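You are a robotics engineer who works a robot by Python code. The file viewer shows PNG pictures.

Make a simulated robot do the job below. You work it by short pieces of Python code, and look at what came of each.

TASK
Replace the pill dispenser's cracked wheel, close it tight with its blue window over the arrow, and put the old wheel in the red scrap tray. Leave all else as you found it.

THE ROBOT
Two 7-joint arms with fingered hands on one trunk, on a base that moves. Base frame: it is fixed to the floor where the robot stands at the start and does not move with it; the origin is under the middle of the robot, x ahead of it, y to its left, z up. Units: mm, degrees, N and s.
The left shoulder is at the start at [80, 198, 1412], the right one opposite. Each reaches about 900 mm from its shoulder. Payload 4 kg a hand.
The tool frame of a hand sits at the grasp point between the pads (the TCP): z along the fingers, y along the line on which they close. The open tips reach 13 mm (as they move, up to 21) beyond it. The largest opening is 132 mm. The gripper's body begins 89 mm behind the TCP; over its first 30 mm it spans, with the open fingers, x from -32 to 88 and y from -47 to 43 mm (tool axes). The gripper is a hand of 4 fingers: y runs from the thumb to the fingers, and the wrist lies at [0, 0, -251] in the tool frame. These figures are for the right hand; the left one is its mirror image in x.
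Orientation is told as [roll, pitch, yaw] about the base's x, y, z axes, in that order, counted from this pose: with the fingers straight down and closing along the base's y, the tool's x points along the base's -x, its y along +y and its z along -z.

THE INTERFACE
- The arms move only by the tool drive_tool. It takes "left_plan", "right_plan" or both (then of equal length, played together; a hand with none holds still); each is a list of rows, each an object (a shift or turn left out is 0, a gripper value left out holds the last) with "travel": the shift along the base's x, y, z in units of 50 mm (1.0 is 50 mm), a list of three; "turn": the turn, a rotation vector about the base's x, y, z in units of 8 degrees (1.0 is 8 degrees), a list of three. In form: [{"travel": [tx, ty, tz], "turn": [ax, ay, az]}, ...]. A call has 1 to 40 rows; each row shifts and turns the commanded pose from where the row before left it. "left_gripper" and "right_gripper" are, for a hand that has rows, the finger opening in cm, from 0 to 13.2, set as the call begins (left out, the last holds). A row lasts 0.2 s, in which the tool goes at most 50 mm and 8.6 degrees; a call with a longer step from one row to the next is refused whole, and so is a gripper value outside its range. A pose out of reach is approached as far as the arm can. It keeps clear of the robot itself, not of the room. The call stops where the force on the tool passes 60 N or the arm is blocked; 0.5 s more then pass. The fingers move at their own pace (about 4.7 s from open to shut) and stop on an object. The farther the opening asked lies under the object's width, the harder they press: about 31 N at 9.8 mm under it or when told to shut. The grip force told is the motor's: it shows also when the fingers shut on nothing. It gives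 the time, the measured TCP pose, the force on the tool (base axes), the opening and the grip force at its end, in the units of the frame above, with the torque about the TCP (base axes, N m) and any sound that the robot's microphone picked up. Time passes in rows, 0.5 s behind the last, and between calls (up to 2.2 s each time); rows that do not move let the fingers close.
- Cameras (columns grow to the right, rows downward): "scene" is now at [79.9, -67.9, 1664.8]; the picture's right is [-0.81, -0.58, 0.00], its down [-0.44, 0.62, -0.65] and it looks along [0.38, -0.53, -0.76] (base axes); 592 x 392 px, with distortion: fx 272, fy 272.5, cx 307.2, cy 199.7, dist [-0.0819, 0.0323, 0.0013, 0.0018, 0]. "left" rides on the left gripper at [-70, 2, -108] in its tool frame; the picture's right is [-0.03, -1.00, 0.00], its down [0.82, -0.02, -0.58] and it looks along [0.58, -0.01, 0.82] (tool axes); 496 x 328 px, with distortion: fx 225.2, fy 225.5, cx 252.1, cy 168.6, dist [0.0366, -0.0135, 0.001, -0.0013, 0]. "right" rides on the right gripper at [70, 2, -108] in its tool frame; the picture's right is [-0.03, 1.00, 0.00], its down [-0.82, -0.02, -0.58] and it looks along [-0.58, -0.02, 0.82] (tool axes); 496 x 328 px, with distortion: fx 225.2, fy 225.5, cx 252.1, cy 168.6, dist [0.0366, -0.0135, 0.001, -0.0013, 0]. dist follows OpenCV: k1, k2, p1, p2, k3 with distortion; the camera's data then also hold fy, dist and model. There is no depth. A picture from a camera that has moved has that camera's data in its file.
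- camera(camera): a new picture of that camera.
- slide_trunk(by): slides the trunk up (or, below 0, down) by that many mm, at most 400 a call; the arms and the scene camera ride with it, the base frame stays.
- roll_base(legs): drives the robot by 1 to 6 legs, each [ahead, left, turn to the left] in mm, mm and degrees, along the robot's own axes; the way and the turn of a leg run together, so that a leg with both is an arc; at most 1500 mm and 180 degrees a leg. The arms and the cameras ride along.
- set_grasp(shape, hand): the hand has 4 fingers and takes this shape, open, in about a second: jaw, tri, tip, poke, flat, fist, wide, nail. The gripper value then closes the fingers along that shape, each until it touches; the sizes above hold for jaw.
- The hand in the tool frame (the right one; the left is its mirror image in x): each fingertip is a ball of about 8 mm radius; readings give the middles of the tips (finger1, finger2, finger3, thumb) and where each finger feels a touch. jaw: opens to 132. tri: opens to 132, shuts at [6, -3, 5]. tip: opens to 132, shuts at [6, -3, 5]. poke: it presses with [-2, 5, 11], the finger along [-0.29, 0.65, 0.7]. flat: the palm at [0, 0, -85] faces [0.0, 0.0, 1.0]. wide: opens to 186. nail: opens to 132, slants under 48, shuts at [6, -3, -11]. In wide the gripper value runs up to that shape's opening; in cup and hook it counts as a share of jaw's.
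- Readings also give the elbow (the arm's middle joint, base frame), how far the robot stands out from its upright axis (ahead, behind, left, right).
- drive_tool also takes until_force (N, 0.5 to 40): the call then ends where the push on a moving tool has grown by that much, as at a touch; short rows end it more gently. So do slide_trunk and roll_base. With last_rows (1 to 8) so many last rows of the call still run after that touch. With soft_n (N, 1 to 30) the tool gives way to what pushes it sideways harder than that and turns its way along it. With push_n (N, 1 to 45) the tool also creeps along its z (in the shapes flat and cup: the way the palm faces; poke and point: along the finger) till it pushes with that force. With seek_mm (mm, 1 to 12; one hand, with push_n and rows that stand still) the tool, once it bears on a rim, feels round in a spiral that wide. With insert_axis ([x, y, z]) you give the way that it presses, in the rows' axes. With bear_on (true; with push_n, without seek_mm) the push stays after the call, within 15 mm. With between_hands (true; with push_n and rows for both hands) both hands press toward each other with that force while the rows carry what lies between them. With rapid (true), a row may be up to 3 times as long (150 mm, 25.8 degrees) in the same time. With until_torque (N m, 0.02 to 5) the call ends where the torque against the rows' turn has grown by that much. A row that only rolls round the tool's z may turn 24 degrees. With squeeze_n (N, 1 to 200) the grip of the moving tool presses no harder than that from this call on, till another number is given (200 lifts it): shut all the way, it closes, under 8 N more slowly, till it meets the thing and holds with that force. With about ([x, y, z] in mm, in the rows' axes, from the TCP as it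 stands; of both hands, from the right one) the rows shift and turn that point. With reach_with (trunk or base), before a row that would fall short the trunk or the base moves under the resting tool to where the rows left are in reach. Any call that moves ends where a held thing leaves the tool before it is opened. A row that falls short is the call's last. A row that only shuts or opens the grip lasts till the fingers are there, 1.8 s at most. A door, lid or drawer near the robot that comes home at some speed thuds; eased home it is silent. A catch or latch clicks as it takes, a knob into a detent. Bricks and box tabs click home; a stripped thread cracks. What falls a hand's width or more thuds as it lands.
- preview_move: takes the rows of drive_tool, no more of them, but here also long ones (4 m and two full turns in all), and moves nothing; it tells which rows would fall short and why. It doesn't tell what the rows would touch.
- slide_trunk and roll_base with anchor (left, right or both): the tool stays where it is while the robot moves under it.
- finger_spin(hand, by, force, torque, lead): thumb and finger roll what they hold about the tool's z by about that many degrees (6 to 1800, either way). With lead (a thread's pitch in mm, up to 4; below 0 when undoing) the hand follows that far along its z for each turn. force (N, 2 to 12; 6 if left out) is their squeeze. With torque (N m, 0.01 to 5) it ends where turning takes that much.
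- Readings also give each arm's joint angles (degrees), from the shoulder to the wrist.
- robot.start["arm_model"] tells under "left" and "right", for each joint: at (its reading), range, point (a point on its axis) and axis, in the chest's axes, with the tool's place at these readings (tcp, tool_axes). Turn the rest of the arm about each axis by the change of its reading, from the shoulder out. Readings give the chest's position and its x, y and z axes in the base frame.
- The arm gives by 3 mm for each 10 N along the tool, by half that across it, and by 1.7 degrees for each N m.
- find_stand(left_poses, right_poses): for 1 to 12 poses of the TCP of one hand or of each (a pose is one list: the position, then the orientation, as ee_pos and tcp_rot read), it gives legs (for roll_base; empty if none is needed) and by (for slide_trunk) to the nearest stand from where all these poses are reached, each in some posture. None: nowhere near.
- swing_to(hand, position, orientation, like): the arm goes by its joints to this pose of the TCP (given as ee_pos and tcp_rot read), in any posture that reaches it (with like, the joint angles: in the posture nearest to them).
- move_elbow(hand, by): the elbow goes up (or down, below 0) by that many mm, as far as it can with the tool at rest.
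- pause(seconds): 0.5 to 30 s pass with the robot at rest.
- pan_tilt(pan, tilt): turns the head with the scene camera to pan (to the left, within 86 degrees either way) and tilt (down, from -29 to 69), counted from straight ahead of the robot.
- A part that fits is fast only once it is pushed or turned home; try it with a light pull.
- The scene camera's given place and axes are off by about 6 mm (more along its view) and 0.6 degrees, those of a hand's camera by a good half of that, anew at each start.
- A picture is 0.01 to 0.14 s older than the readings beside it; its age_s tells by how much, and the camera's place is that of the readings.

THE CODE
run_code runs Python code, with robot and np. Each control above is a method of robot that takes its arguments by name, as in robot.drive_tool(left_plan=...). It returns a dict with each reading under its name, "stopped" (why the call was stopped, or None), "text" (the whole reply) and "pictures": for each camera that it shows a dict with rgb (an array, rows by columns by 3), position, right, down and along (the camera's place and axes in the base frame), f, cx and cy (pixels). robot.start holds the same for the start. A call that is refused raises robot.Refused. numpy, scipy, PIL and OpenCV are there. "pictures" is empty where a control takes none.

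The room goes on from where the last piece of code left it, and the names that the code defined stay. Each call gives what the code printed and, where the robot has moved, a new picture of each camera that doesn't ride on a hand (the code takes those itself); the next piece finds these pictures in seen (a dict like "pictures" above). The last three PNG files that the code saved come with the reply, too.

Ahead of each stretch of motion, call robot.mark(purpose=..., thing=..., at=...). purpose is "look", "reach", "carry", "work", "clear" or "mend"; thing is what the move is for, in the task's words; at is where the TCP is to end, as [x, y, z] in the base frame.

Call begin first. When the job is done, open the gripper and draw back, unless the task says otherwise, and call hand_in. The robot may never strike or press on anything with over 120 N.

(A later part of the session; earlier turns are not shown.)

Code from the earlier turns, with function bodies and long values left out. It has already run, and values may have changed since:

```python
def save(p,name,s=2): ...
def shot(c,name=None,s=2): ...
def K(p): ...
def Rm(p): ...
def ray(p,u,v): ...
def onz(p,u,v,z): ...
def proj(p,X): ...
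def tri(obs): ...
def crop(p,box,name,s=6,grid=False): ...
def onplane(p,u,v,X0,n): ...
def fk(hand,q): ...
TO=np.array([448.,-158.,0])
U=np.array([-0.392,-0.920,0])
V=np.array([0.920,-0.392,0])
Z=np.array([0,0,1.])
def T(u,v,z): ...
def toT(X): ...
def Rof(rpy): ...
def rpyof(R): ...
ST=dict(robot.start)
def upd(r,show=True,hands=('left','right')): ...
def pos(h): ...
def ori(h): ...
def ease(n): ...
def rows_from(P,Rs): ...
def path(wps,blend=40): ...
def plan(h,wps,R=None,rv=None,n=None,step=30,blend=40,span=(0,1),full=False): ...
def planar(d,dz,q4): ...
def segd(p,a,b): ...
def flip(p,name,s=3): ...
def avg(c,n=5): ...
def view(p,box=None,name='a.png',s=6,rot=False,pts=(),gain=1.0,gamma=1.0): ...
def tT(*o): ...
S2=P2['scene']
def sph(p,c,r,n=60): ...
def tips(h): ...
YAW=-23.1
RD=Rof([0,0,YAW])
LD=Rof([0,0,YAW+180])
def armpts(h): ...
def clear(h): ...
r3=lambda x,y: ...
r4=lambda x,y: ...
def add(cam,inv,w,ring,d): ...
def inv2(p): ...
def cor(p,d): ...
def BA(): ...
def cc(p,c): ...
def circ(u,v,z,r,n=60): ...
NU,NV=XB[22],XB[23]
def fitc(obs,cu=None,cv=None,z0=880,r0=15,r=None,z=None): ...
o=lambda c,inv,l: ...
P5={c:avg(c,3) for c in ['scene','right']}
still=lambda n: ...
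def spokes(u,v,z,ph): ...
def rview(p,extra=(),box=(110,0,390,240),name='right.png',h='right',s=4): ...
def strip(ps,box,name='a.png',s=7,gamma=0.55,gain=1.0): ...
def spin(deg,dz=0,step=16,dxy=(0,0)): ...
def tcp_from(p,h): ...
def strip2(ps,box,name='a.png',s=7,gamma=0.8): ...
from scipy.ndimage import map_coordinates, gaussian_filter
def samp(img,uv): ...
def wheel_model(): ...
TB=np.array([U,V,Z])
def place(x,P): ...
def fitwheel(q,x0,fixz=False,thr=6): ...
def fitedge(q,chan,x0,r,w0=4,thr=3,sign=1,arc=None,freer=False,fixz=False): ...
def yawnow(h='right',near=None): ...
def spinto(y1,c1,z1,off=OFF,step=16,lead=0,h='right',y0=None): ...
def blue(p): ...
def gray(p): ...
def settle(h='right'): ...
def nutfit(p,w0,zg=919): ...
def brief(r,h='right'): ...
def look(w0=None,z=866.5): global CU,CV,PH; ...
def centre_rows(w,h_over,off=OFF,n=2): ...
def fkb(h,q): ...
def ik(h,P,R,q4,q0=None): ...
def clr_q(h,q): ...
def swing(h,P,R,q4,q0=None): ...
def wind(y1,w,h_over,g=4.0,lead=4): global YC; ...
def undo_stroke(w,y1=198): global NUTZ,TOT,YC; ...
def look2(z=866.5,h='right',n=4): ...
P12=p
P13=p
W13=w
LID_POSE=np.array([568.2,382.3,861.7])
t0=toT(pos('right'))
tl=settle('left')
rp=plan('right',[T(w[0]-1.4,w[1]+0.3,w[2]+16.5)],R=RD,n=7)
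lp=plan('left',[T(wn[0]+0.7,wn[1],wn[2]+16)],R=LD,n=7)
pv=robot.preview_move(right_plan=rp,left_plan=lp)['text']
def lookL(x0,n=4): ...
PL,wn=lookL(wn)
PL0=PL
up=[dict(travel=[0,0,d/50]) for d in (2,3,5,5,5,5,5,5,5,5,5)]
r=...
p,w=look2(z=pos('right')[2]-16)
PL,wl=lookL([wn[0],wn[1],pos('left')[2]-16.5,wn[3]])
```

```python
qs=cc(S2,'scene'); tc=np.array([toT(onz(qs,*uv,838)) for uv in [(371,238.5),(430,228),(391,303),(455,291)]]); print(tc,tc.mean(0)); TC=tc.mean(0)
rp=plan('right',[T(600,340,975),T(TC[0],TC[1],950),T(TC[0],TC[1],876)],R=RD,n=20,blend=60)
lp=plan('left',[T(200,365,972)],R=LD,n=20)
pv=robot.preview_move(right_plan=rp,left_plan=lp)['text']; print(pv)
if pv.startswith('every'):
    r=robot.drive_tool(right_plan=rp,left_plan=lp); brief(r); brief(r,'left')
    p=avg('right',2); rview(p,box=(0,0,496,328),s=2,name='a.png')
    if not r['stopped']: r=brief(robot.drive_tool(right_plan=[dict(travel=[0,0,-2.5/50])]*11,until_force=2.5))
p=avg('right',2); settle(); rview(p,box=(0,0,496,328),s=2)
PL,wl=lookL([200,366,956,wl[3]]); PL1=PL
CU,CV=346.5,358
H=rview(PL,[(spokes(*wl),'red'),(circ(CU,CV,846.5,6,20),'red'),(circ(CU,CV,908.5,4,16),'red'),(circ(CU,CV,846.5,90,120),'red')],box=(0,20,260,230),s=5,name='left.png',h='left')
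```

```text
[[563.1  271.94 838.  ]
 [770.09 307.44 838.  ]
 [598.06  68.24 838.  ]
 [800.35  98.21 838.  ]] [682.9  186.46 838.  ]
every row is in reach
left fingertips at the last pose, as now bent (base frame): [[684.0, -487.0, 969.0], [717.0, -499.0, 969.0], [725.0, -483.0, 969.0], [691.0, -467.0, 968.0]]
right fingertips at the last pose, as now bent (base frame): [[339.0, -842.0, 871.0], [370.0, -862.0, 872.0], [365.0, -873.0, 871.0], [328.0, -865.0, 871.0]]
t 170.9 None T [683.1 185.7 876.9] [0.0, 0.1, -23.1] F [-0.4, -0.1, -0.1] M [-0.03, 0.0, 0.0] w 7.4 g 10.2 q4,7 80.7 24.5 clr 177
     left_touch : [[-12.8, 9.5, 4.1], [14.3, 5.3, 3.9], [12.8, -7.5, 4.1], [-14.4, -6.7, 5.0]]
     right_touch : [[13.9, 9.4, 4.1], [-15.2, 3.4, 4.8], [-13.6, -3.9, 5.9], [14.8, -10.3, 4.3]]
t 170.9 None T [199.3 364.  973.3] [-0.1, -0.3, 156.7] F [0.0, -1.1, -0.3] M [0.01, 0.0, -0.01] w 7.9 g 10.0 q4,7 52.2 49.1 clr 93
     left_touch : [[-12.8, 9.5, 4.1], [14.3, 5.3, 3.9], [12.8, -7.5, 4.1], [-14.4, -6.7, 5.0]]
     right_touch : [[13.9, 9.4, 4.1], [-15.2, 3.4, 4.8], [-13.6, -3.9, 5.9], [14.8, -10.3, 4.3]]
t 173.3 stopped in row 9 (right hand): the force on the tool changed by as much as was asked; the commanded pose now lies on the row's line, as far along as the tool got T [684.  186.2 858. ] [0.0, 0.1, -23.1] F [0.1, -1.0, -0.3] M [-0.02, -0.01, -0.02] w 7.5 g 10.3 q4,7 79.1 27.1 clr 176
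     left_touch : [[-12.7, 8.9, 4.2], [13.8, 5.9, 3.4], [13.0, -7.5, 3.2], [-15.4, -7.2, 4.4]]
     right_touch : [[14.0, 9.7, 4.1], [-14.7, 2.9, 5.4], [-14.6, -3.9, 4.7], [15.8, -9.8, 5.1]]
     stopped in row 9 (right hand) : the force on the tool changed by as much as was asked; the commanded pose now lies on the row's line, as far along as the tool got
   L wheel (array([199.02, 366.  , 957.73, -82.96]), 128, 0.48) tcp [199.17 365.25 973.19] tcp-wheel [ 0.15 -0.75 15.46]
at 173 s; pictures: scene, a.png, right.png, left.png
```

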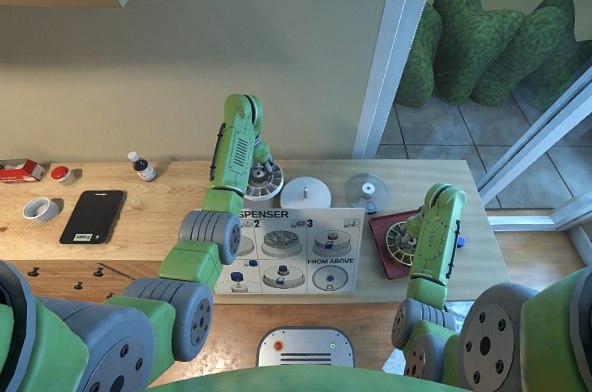

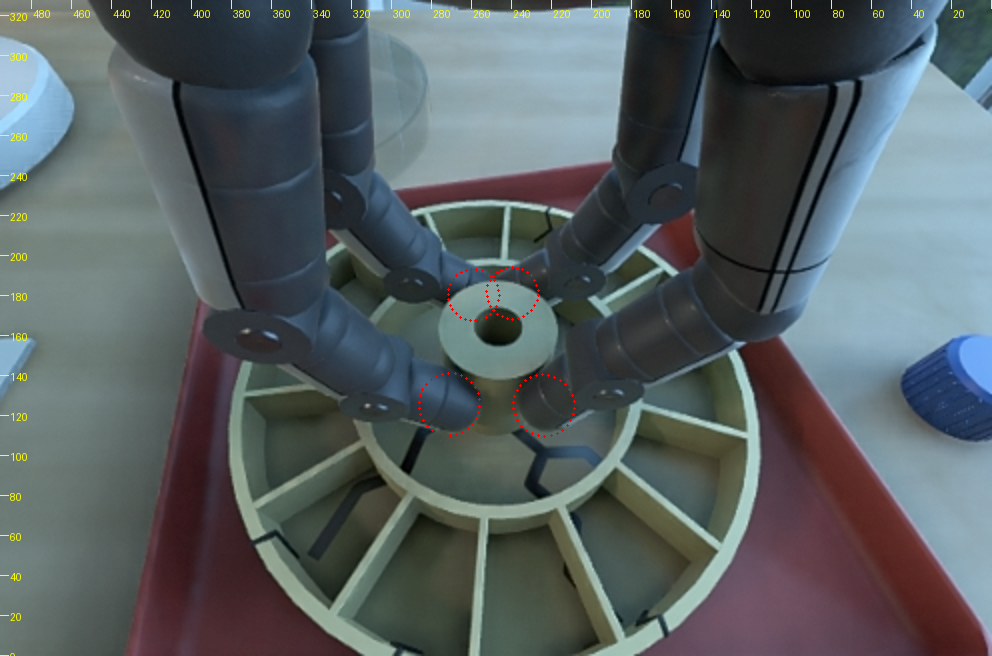

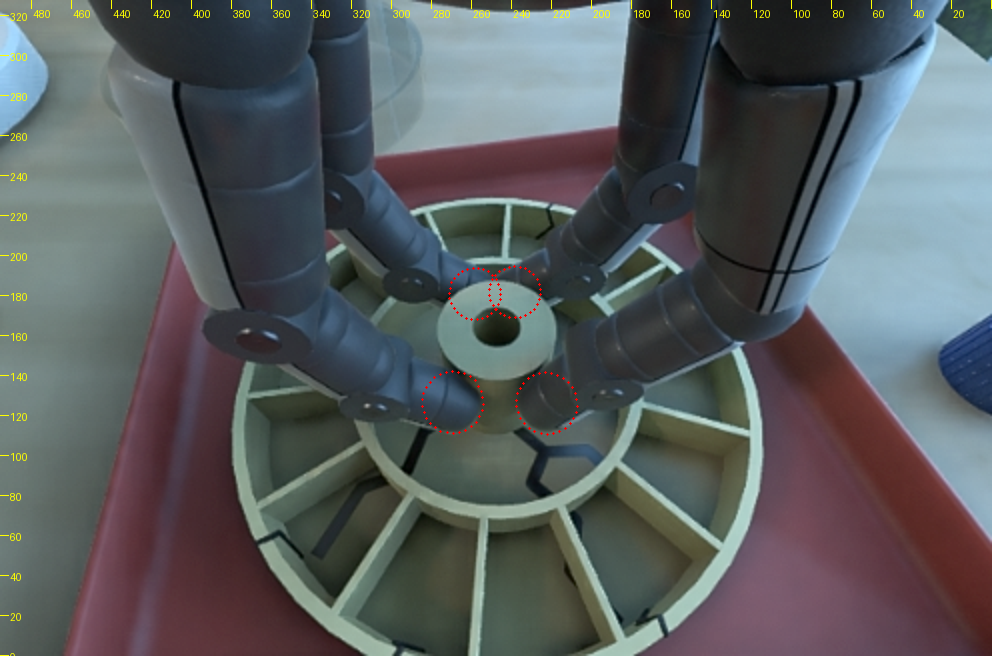

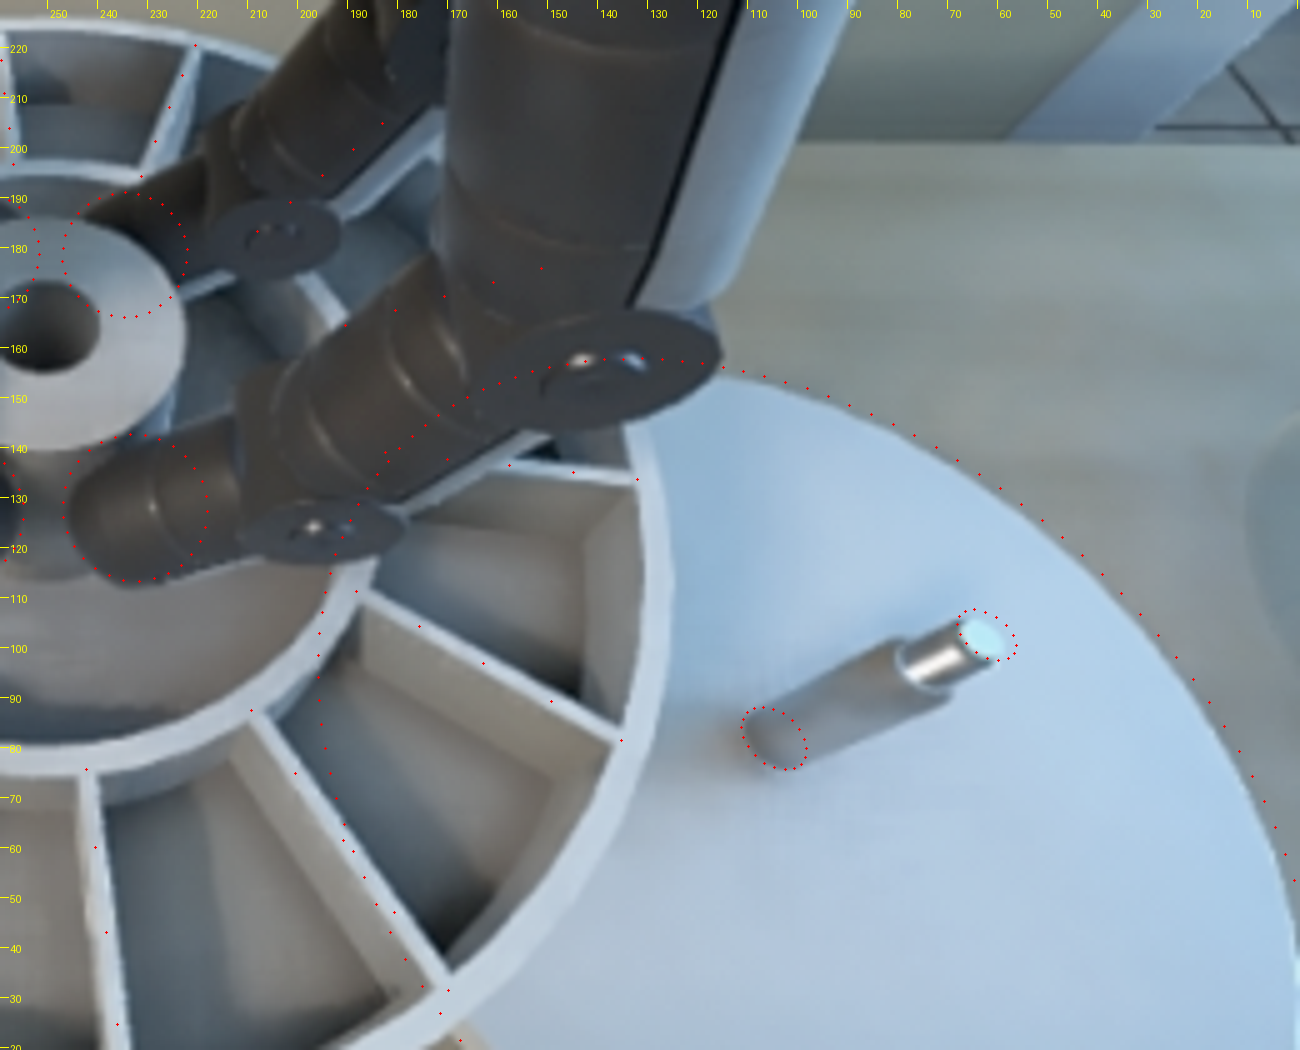

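```python
qL=cc(PL1,'left'); print('stud tip',toT(onz(qL,*H(982,637)[1:],908.5)),toT(onz(qL,*H(982,637)[1:],907.5)))
print(fitwheel(qL,list(wl)+[0,0]))
hub=fitedge(qL,gray(qL),[wl[0],wl[1],wl[2]+20.5],6.3,sign=-1,freer=True,fixz=True); print('hole',hub)
WOFF=(T(*wl[:3])-pos('left'))@ori('left'); print('wheel in tool',WOFF)
LD2=Rof([0,0,YAW+180-12.4])
robot.mark(purpose='carry',thing='new wheel (onto the spindle)',at=T(346.5,357.3,882).round().tolist())
t0=toT(pos('right'))
rp=still(6)+plan('right',[T(t0[0],t0[1],935),T(LID_POSE[0],LID_POSE[1],935),T(LID_POSE[0],LID_POSE[1],915)],R=RD,n=15,blend=40)
tg=T(346.3,357.7,936)-LD2@WOFF
lp=plan('left',[tg+[0,0,22],tg],R=LD2,n=21,blend=20)
pv=robot.preview_move(right_plan=rp,left_plan=lp)['text']; print(pv)
if pv.startswith('every'):
    r=robot.drive_tool(right_plan=rp,left_plan=lp,right_gripper=5.0); brief(r); brief(r,'left')
p=avg('right',3); settle(); rview(p,box=(0,0,496,328),s=2); PLID=p
PL,wl=lookL([346.3,357.7,936,-95.4]); PL2=PL
H=rview(PL,[(spokes(*wl),'red'),(circ(CU,CV,846.5,89,120),'red')],box=(0,0,496,328),s=3,name='left.png',h='left')
```

```text
stud tip [345.63 357.67 908.5 ] [346.46 358.03 907.5 ]
(array([199.04, 365.98, 957.87, -83.06,   0.34,  -0.39]), 120, 0.32)
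hole (array([198.96, 366.08, 978.23,   6.46]), 90, 0.1)
wheel in tool [ 0.78 -0.13 15.47]
every row is in reach
left fingertips at the last pose, as now bent (base frame): [[619.0, -615.0, 947.0], [648.0, -635.0, 947.0], [659.0, -619.0, 947.0], [630.0, -597.0, 947.0]]
right fingertips at the last pose, as now bent (base frame): [[564.0, -812.0, 910.0], [594.0, -832.0, 910.0], [590.0, -843.0, 909.0], [553.0, -835.0, 909.0]]
t 178.0 None T [568.8 380.3 913.6] [0.1, 0.2, -23.1] F [0.0, -0.2, -0.5] M [-0.01, 0.01, -0.04] w 50.3 g 0.1 q4,7 49.8 49.7 clr 95
     left_touch : [[-13.2, 8.8, 4.4], [14.3, 6.0, 4.1], [13.2, -8.3, 3.8], [-14.6, -7.1, 4.8]]
t 178.0 None T [346.  356.6 950.5] [0.0, -0.1, 144.7] F [0.7, -0.3, -1.2] M [0.0, 0.03, 0.01] w 7.3 g 7.3 q4,7 46.6 58.7 clr 94
     left_touch : [[-13.2, 8.8, 4.4], [14.3, 6.0, 4.1], [13.2, -8.3, 3.8], [-14.6, -7.1, 4.8]]
   L wheel (array([346.93, 357.89, 933.38, -94.88]), 121, 0.51) tcp [346.86 356.96 949.18] tcp-wheel [-0.07 -0.93 15.8 ]
at 178 s; pictures: scene, right.png, left.png
```

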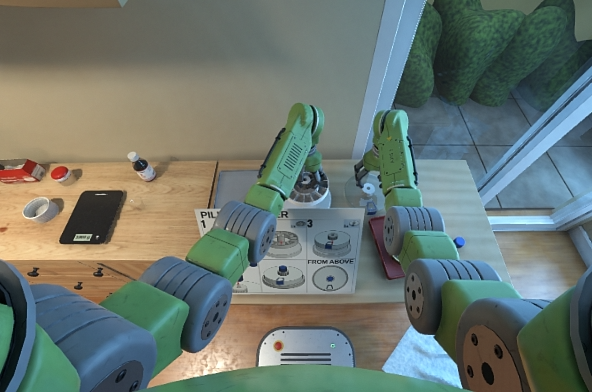

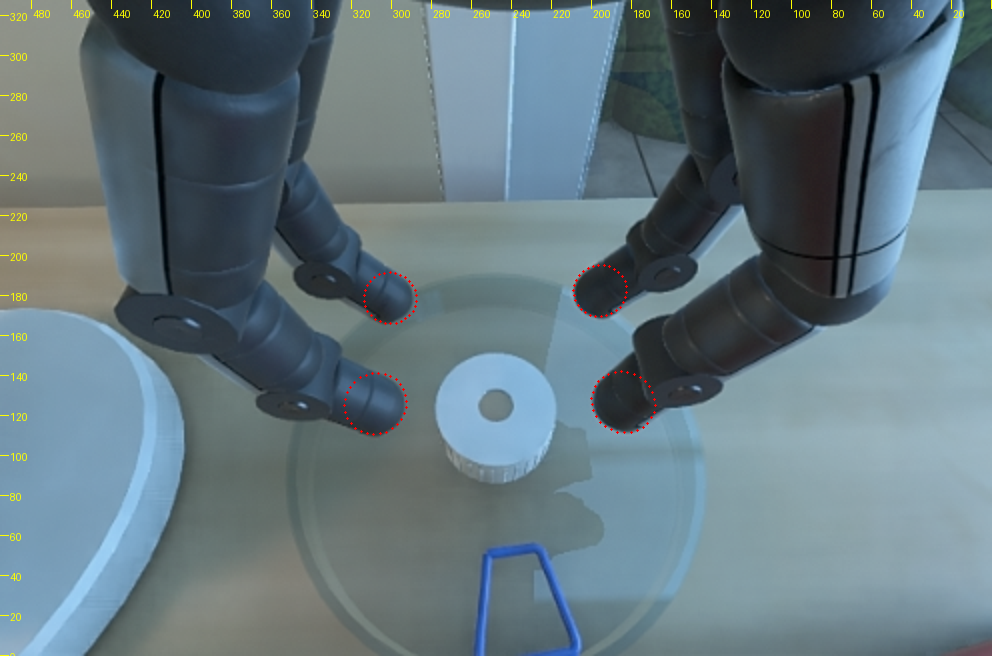

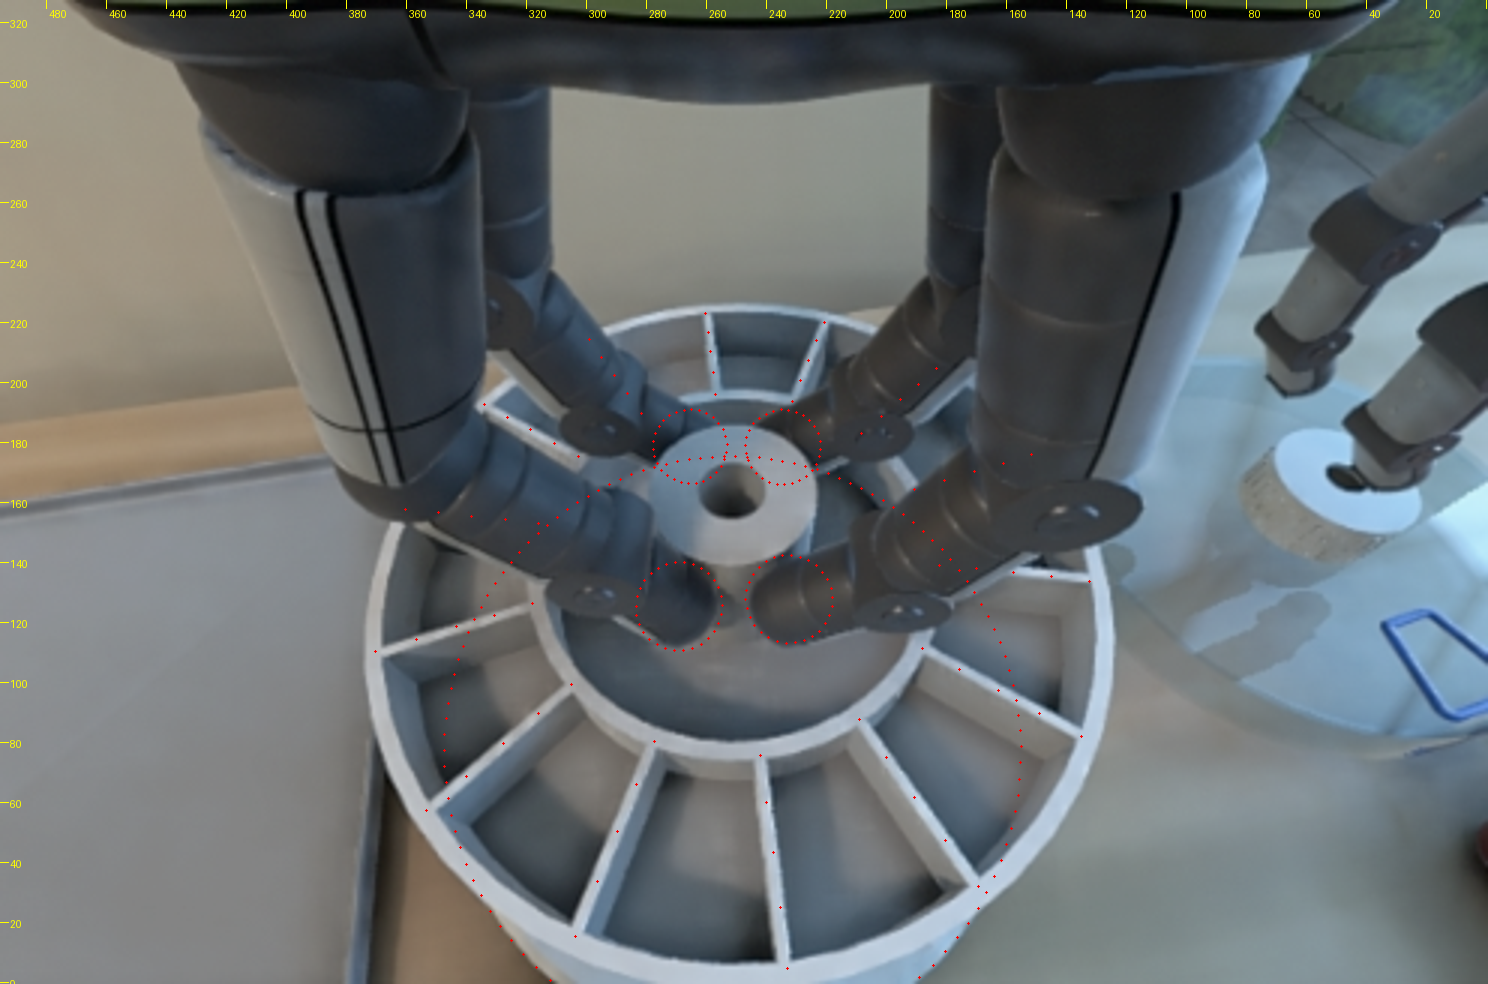

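```python
def down(ds,dxy=(0,0)):
    rows=[dict(travel=[0,0,-d/50]) for d in ds]; rows[0]['travel']=((dxy[0]*U+dxy[1]*V-ds[0]*Z)/50).tolist(); return rows
r=brief(robot.drive_tool(left_plan=down([2.5]*12+[4]*8+[2.5]*5),until_force=3.5),'left')
PL,wl=lookL([346.3,357.7,pos('left')[2]-15.6,-95]); print(fitwheel(cc(PL,'left'),list(wl)+[0,0]))
H=rview(PL,[(spokes(*wl),'red'),(circ(CU,CV,846.5,89,120),'red')],box=(80,0,420,250),s=4,name='left.png',h='left')
p=avg('right',3); rview(p,box=(0,0,496,328),s=2)
```

```text
t 183.7 stopped in row 25 (left hand): the force on the tool changed by as much as was asked; the commanded pose now lies on the row's line, as far along as the tool got T [347.  357.  880.7] [0.0, -0.1, 144.7] F [0.1, -0.1, 1.0] M [0.03, 0.01, 0.0] w 8.2 g 8.7 q4,7 39.0 67.9 clr 66
     left_touch : [[-13.0, 9.1, 3.7], [14.5, 5.3, 3.8], [13.4, -6.9, 4.5], [-15.6, -7.4, 4.5]]
     stopped in row 25 (left hand) : the force on the tool changed by as much as was asked; the commanded pose now lies on the row's line, as far along as the tool got
   L wheel (array([346.84, 357.99, 865.56, -94.75]), 123, 0.38) tcp [346.94 357.12 881.06] tcp-wheel [ 0.1  -0.87 15.5 ]
(array([346.79, 357.94, 866.04, -94.71,   0.67,  -0.07]), 122, 0.42)
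at 184 s; pictures: scene, left.png, right.png
```

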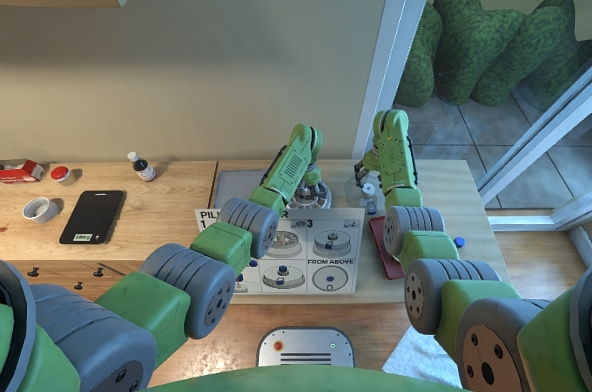

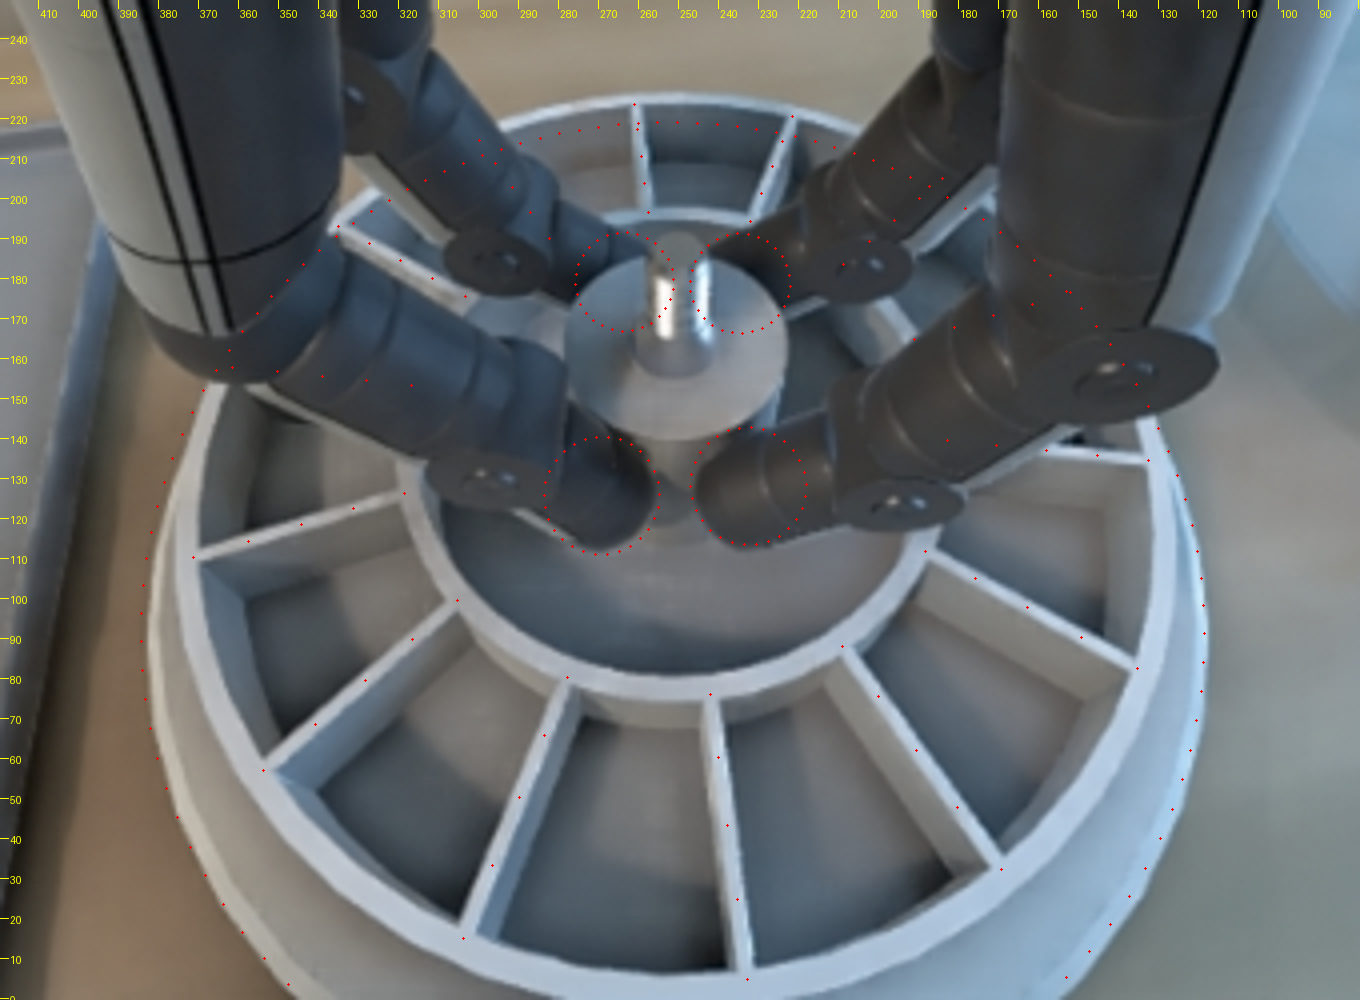

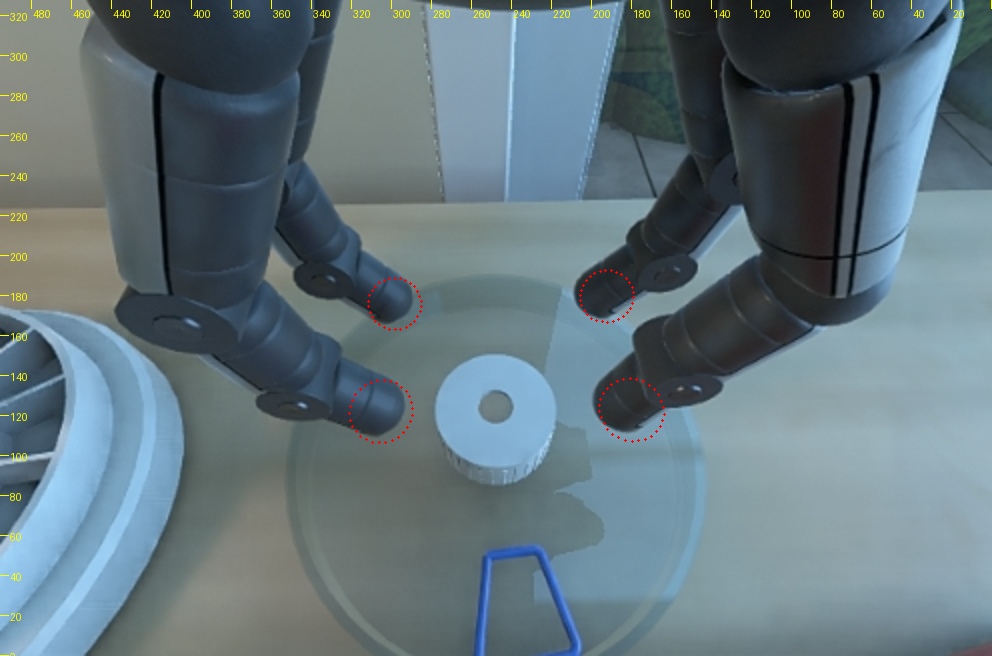

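```python
def knobfit(p,x0,fixz=True,arc=None,w0=5):
    q=cc(p,'right'); return fitedge(q,gray(q),x0,22.3,w0=w0,sign=1,fixz=fixz,arc=arc)
def winfit(p,c,z,a0,h='right'):
    q=cc(p,h); b=gaussian_filter(blue(q)/(gray(q)+20),0.7); Hh,Ww=b.shape; res=[]
    for side in (-11.6,11.6):
        l=[]
        for rr in np.arange(50,72,2.):
            an=a0+side+np.arange(-9,9,0.05); uv=proj(q,TO+np.c_[c[0]+rr*np.cos(np.radians(an)),c[1]+rr*np.sin(np.radians(an)),0*an+z]@TB)
            if uv[:,1].min()<1 or uv[:,0].min()<1 or uv[:,0].max()>Ww-2: continue
            v=samp(b,uv); v=np.clip(v-(v.max()+np.median(v))/2,0,None)
            if v.max()>0.08: l.append((an*v).sum()/v.sum())
        res.append(np.median(l) if l else np.nan)
    return round(float(np.mean(res)),2),np.round(res,2)
k=knobfit(p,[569,382,865.7]); t=settle(); print(k,knobfit(p,[569,382,865.7],False),t); k=k[0]
print('window now',winfit(p,k,k[2]-20,-83),'on dispenser',winfit(P12,[347.26,357.59],874.5,-83),'start',winfit(P5['right'],[351.93,362.74],874.3,-91))
robot.mark(purpose='reach',thing='lid of the pill dispenser',at=T(k[0],k[1],862).round().tolist())
tl=toT(pos('left'))
lp=still(6)+plan('left',[T(tl[0],tl[1],975),T(90,335,1040)],n=14,blend=45)
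rp=still(10)+plan('right',[T(k[0]-1.2,k[1]+0.8,862.3)],R=RD,n=10)
pv=robot.preview_move(right_plan=rp,left_plan=lp)['text']; print(pv)
if pv.startswith('every'):
    r=robot.drive_tool(right_plan=rp,left_plan=lp,left_gripper=5.0); brief(r); brief(r,'left')
p=avg('right',3); k=knobfit(p,k[:3]); t=settle(); print(k,t,t-k[0][:3],knobfit(p,k[0][:3],False)); k=k[0]
rview(p,[(circ(*k),'cyan')])
PL=avg('left',3); wl=fitwheel(cc(PL,'left'),[346.5,358,866,-95],True); print(wl); settle('left')
rview(PL,[(spokes(*wl[0]),'red')],box=(0,0,496,328),s=2,name='left.png',h='left')
```

```text
(array([567.77, 382.12, 865.7 ,  22.3 ]), 84, 0.21) (array([567.74, 382.69, 864.5 ,  22.3 ]), 83, 0.18) [567.06 382.95 913.55]
window now (-84.31, array([-96.02, -72.6 ])) on dispenser (-82.82, array([-94.62, -71.02])) start (-90.94, array([-102.67,  -79.2 ]))
every row is in reach
left fingertips at the last pose, as now bent (base frame): [[699.0, -370.0, 1036.0], [729.0, -390.0, 1036.0], [740.0, -374.0, 1036.0], [710.0, -352.0, 1035.0]]
right fingertips at the last pose, as now bent (base frame): [[572.0, -792.0, 858.0], [605.0, -806.0, 857.0], [579.0, -867.0, 858.0], [545.0, -852.0, 858.0]]
t 189.2 None T [567.3 379.4 861.9] [0.0, 0.1, -23.1] F [-0.3, 0.0, 0.2] M [0.0, 0.02, 0.0] w 50.3 g 0.1 q4,7 42.6 56.4 clr 83
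t 189.2 None T [  88.9  334.3 1039.5] [0.1, 0.0, 144.7] F [-0.4, -0.5, 0.5] M [0.02, 0.03, 0.04] w 48.9 g 0.0 q4,7 52.7 11.3 clr 131
(array([569.09, 381.53, 865.7 ,  22.2 ]), 89, 0.61) [567.62 381.45 861.93] [-1.47 -0.08 -3.77] (array([569.06, 382.8 , 863.53,  22.3 ]), 87, 0.14)
(array([346.77, 357.65, 866.  , -92.61]), 143, 0.4)
at 189 s; pictures: scene, right.png, left.png
```

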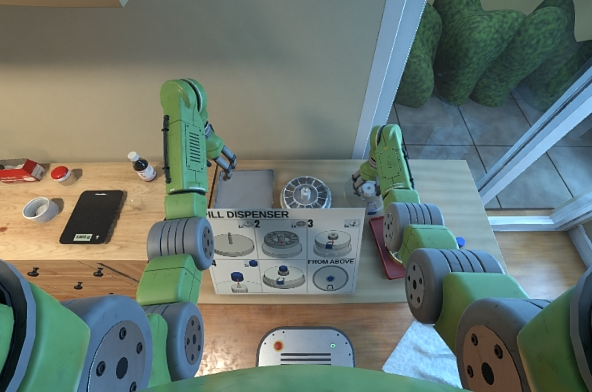

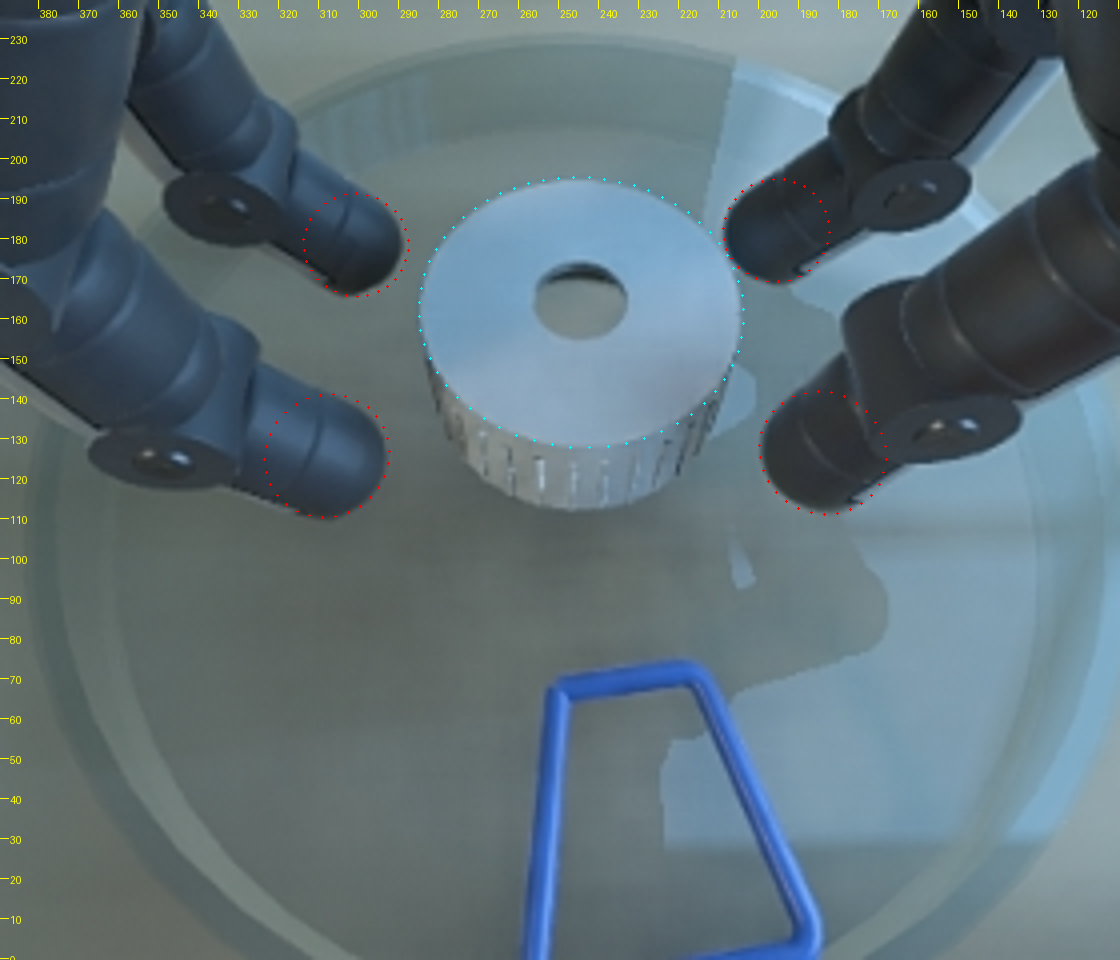

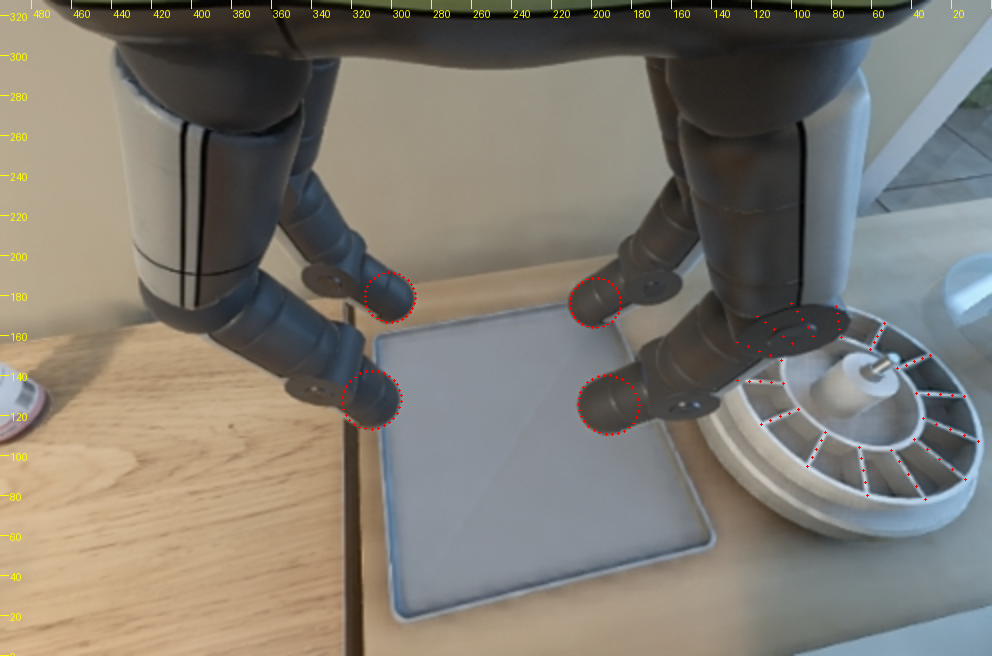

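```python
PL=avg('left',8); Hh=view(cc(PL,'left'),(0,45,110,110),'a.png',12,True,[(np.array([T(346.7+89*np.cos(a),357.7+89*np.sin(a),846.5) for a in np.radians([-102.8,-92.8,-82.8,-72.8,-62.8])]),'red')])
r=brief(robot.drive_tool(right_plan=still(1),right_gripper=0,squeeze_n=15))
p=avg('right',3); k=knobfit(p,[569,382.8,863.5],False)[0]; t=settle(); a=winfit(p,k,k[2]-20,-84); print(k,t-k[:3],a)
KOFF=(T(*k[:3])-pos('right'))@ori('right'); yl=ST['right_tcp_rot'][2]+(-82.8-a[0]); RL=Rof([0,0,yl]); print(KOFF,yl)
robot.mark(purpose='carry',thing='lid (onto the dispenser, blue window over the arrow)',at=T(346,357,890).round().tolist())
tg=T(347.3,358,925)-RL@KOFF
rp=plan('right',[T(t[0],t[1],975),np.r_[tg[:2],975],tg],R=RL,step=20,blend=35)
pv=robot.preview_move(right_plan=rp)['text']; print(len(rp),pv)
if pv.startswith('every') and abs(yl-YAW)<8:
    brief(robot.drive_tool(right_plan=rp))
CU,CV,PH=347.2,358,-92.6
p,w=look2(); k=knobfit(p,toT(pos('right')+ori('right')@KOFF),False); print(k,k[0][:3]-w[:3]); k=k[0]; print(winfit(p,k,k[2]-20,-83))
rview(p,[(circ(*k),'cyan'),(spokes(*w),'red')])
PL=avg('left',3); view(PL,(0,45,170,200),'left.png',5,True)
```

```text
t 191.0 None T [567.3 379.9 861.6] [0.0, 0.1, -23.1] F [-0.12, 0.06, 0.09] M [-0.01, 0.02, -0.01] w 25.0 g 10.6 q4,7 42.4 56.5 clr 83
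     right_touch : [[13.8, 16.0, 3.8], [-14.8, 13.9, 5.6], [-13.7, -16.0, 5.0], [16.1, -16.2, 4.1]]
[568.47 382.43 864.21  22.3 ] [-0.86 -0.53 -2.68] (-85.87, array([-97.57, -74.18]))
[-0.57 -0.84 -2.71] -20.069999999999993
19 every row is in reach
right fingertips at the last pose, as now bent (base frame): [[629.0, -592.0, 920.0], [662.0, -606.0, 919.0], [649.0, -641.0, 919.0], [615.0, -629.0, 919.0]]
t 195.9 None T [345.3 355.2 924.1] [-0.1, -0.2, -20.2] F [-0.2, -0.9, -1.0] M [0.0, 0.01, -0.01] w 24.3 g 15.0 q4,7 49.8 70.4 clr 76
     right_touch : [[14.3, 15.3, 4.0], [-15.1, 13.5, 4.9], [-13.2, -16.1, 3.8], [15.4, -15.2, 5.4]]
   wheel (array([346.85, 356.48, 867.04, -92.53]), 108, 0.4) tcp [346.48 356.95 923.28] tcp-wheel [-0.37  0.47 56.24]
(array([347.04, 357.33, 926.45,  22.3 ]), 75, 0.19) [ 0.19  0.85 59.41]
(-83.14, array([-94.86, -71.42]))
at 196 s; pictures: scene, a.png, right.png, left.png
```

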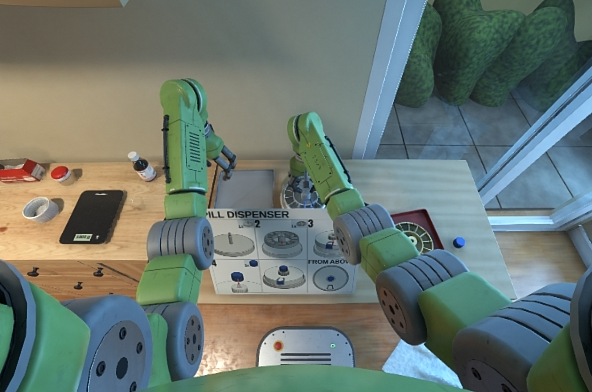

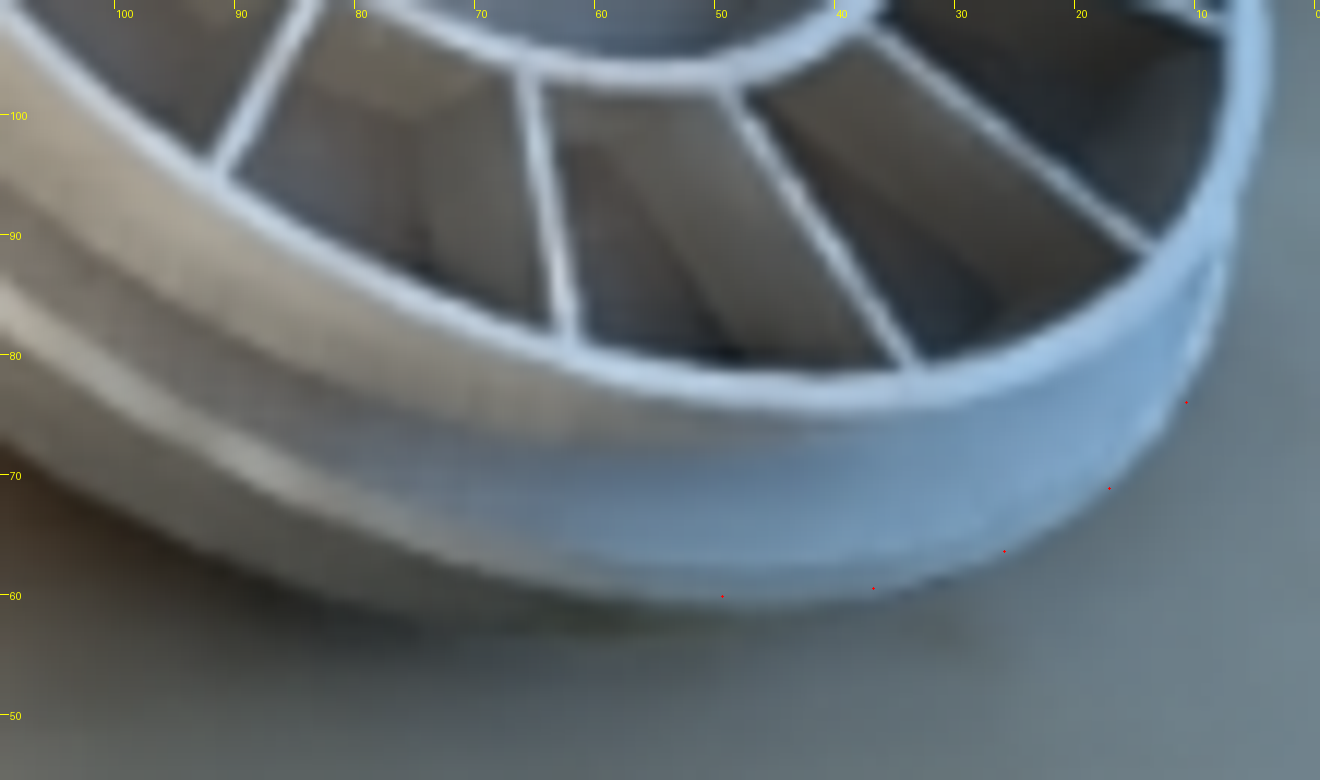

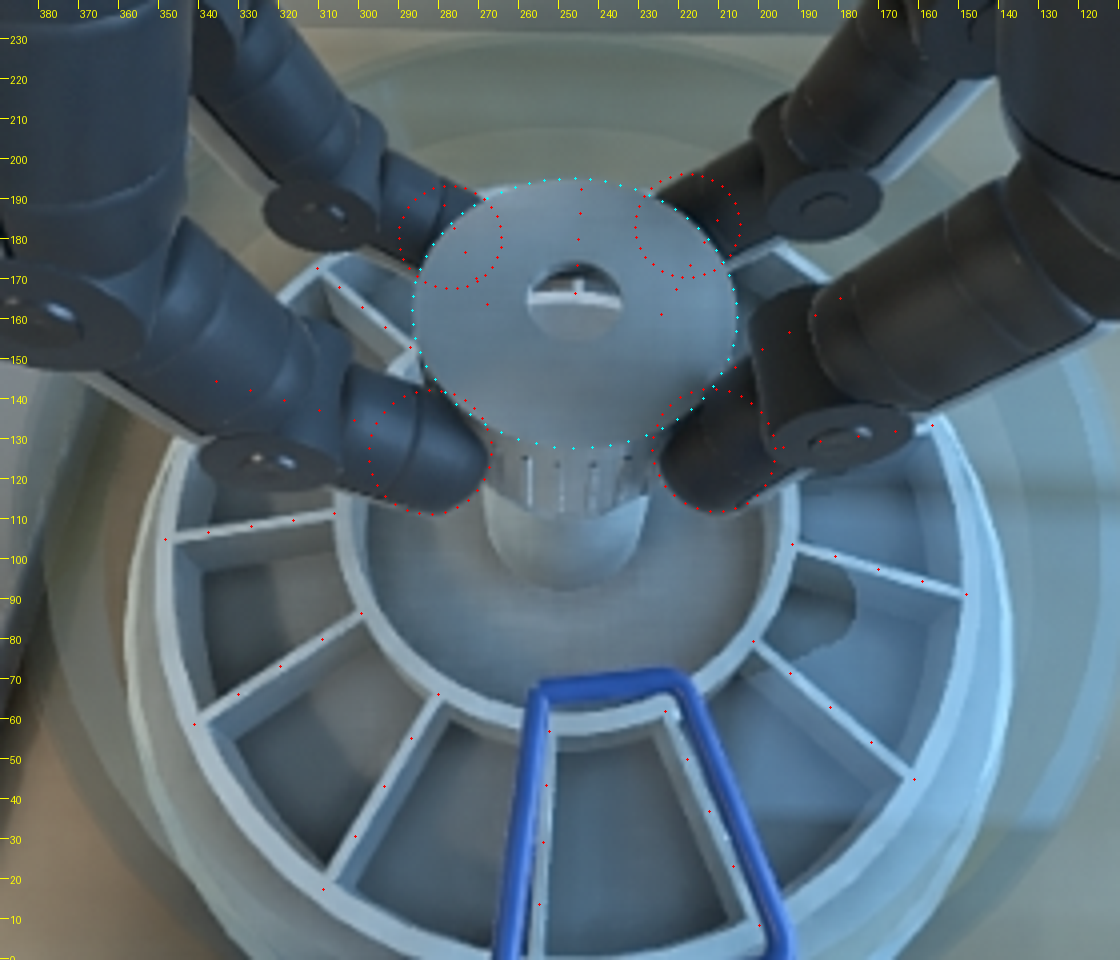

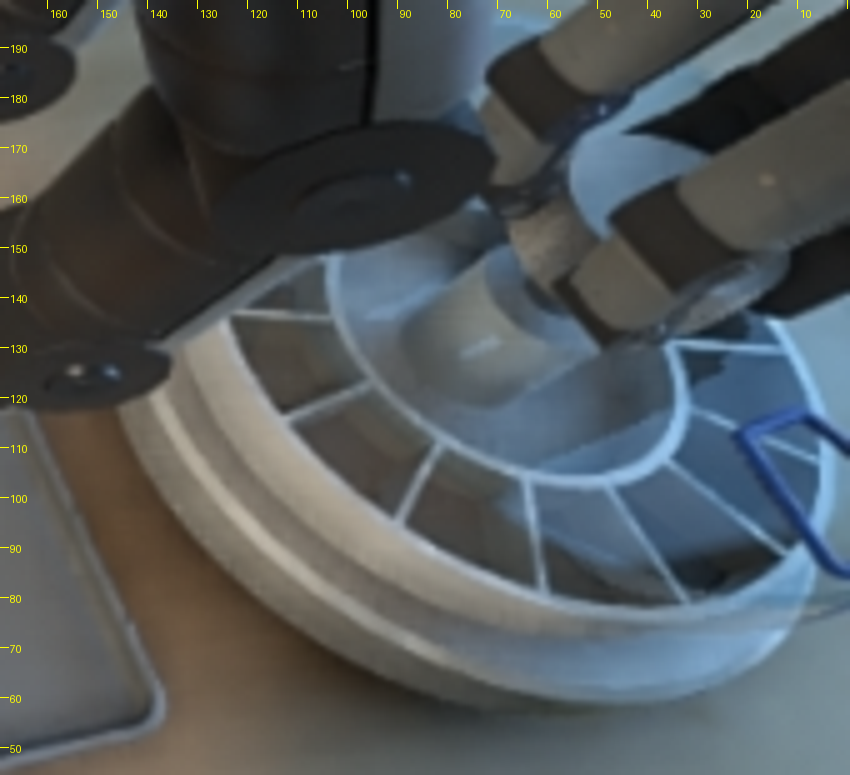

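```python
r=brief(robot.drive_tool(right_plan=down([3]*4+[2.5]*12,(-0.2,-0.6)),until_force=3.5))
p,w=look2(); k=knobfit(p,toT(pos('right')+ori('right')@KOFF),False); print(k,k[0][:3]-w[:3]); k=k[0]; print(winfit(p,k,k[2]-20,-83))
print('before',knobfit(P13,[347.2,357.6,894],False)[0][:3]-W13[:3])
rview(p,[(circ(*k),'cyan'),(spokes(*w),'red')]); P18=p
strip([P13,p],(200,100,295,200),gamma=0.8)
PL=avg('left',3); view(PL,(0,45,170,200),'left.png',5,True)
```

```text
t 199.5 stopped in row 15 (right hand): the force on the tool changed by as much as was asked; the commanded pose now lies on the row's line, as far along as the tool got T [346.7 354.5 888.9] [0.0, -0.1, -20.2] F [-0.5, -0.5, -0.1] M [0.05, 0.0, -0.03] w 24.3 g 15.1 q4,7 45.3 74.9 clr 63
     right_touch : [[15.0, 15.6, 4.9], [-15.0, 14.5, 5.4], [-14.2, -16.1, 3.4], [15.6, -14.8, 5.5]]
     stopped in row 15 (right hand) : the force on the tool changed by as much as was asked; the commanded pose now lies on the row's line, as far along as the tool got
   wheel (array([346.54, 356.77, 867.53, -92.69]), 120, 0.47) tcp [345.91 356.43 890.79] tcp-wheel [-0.63 -0.34 23.26]
(array([346.25, 357.03, 893.72,  22.3 ]), 90, 0.11) [-0.29  0.26 26.19]
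(-82.92, array([-94.66, -71.18]))
before [-1.15  1.   25.91]
at 199 s; pictures: scene, right.png, a.png, left.png
```

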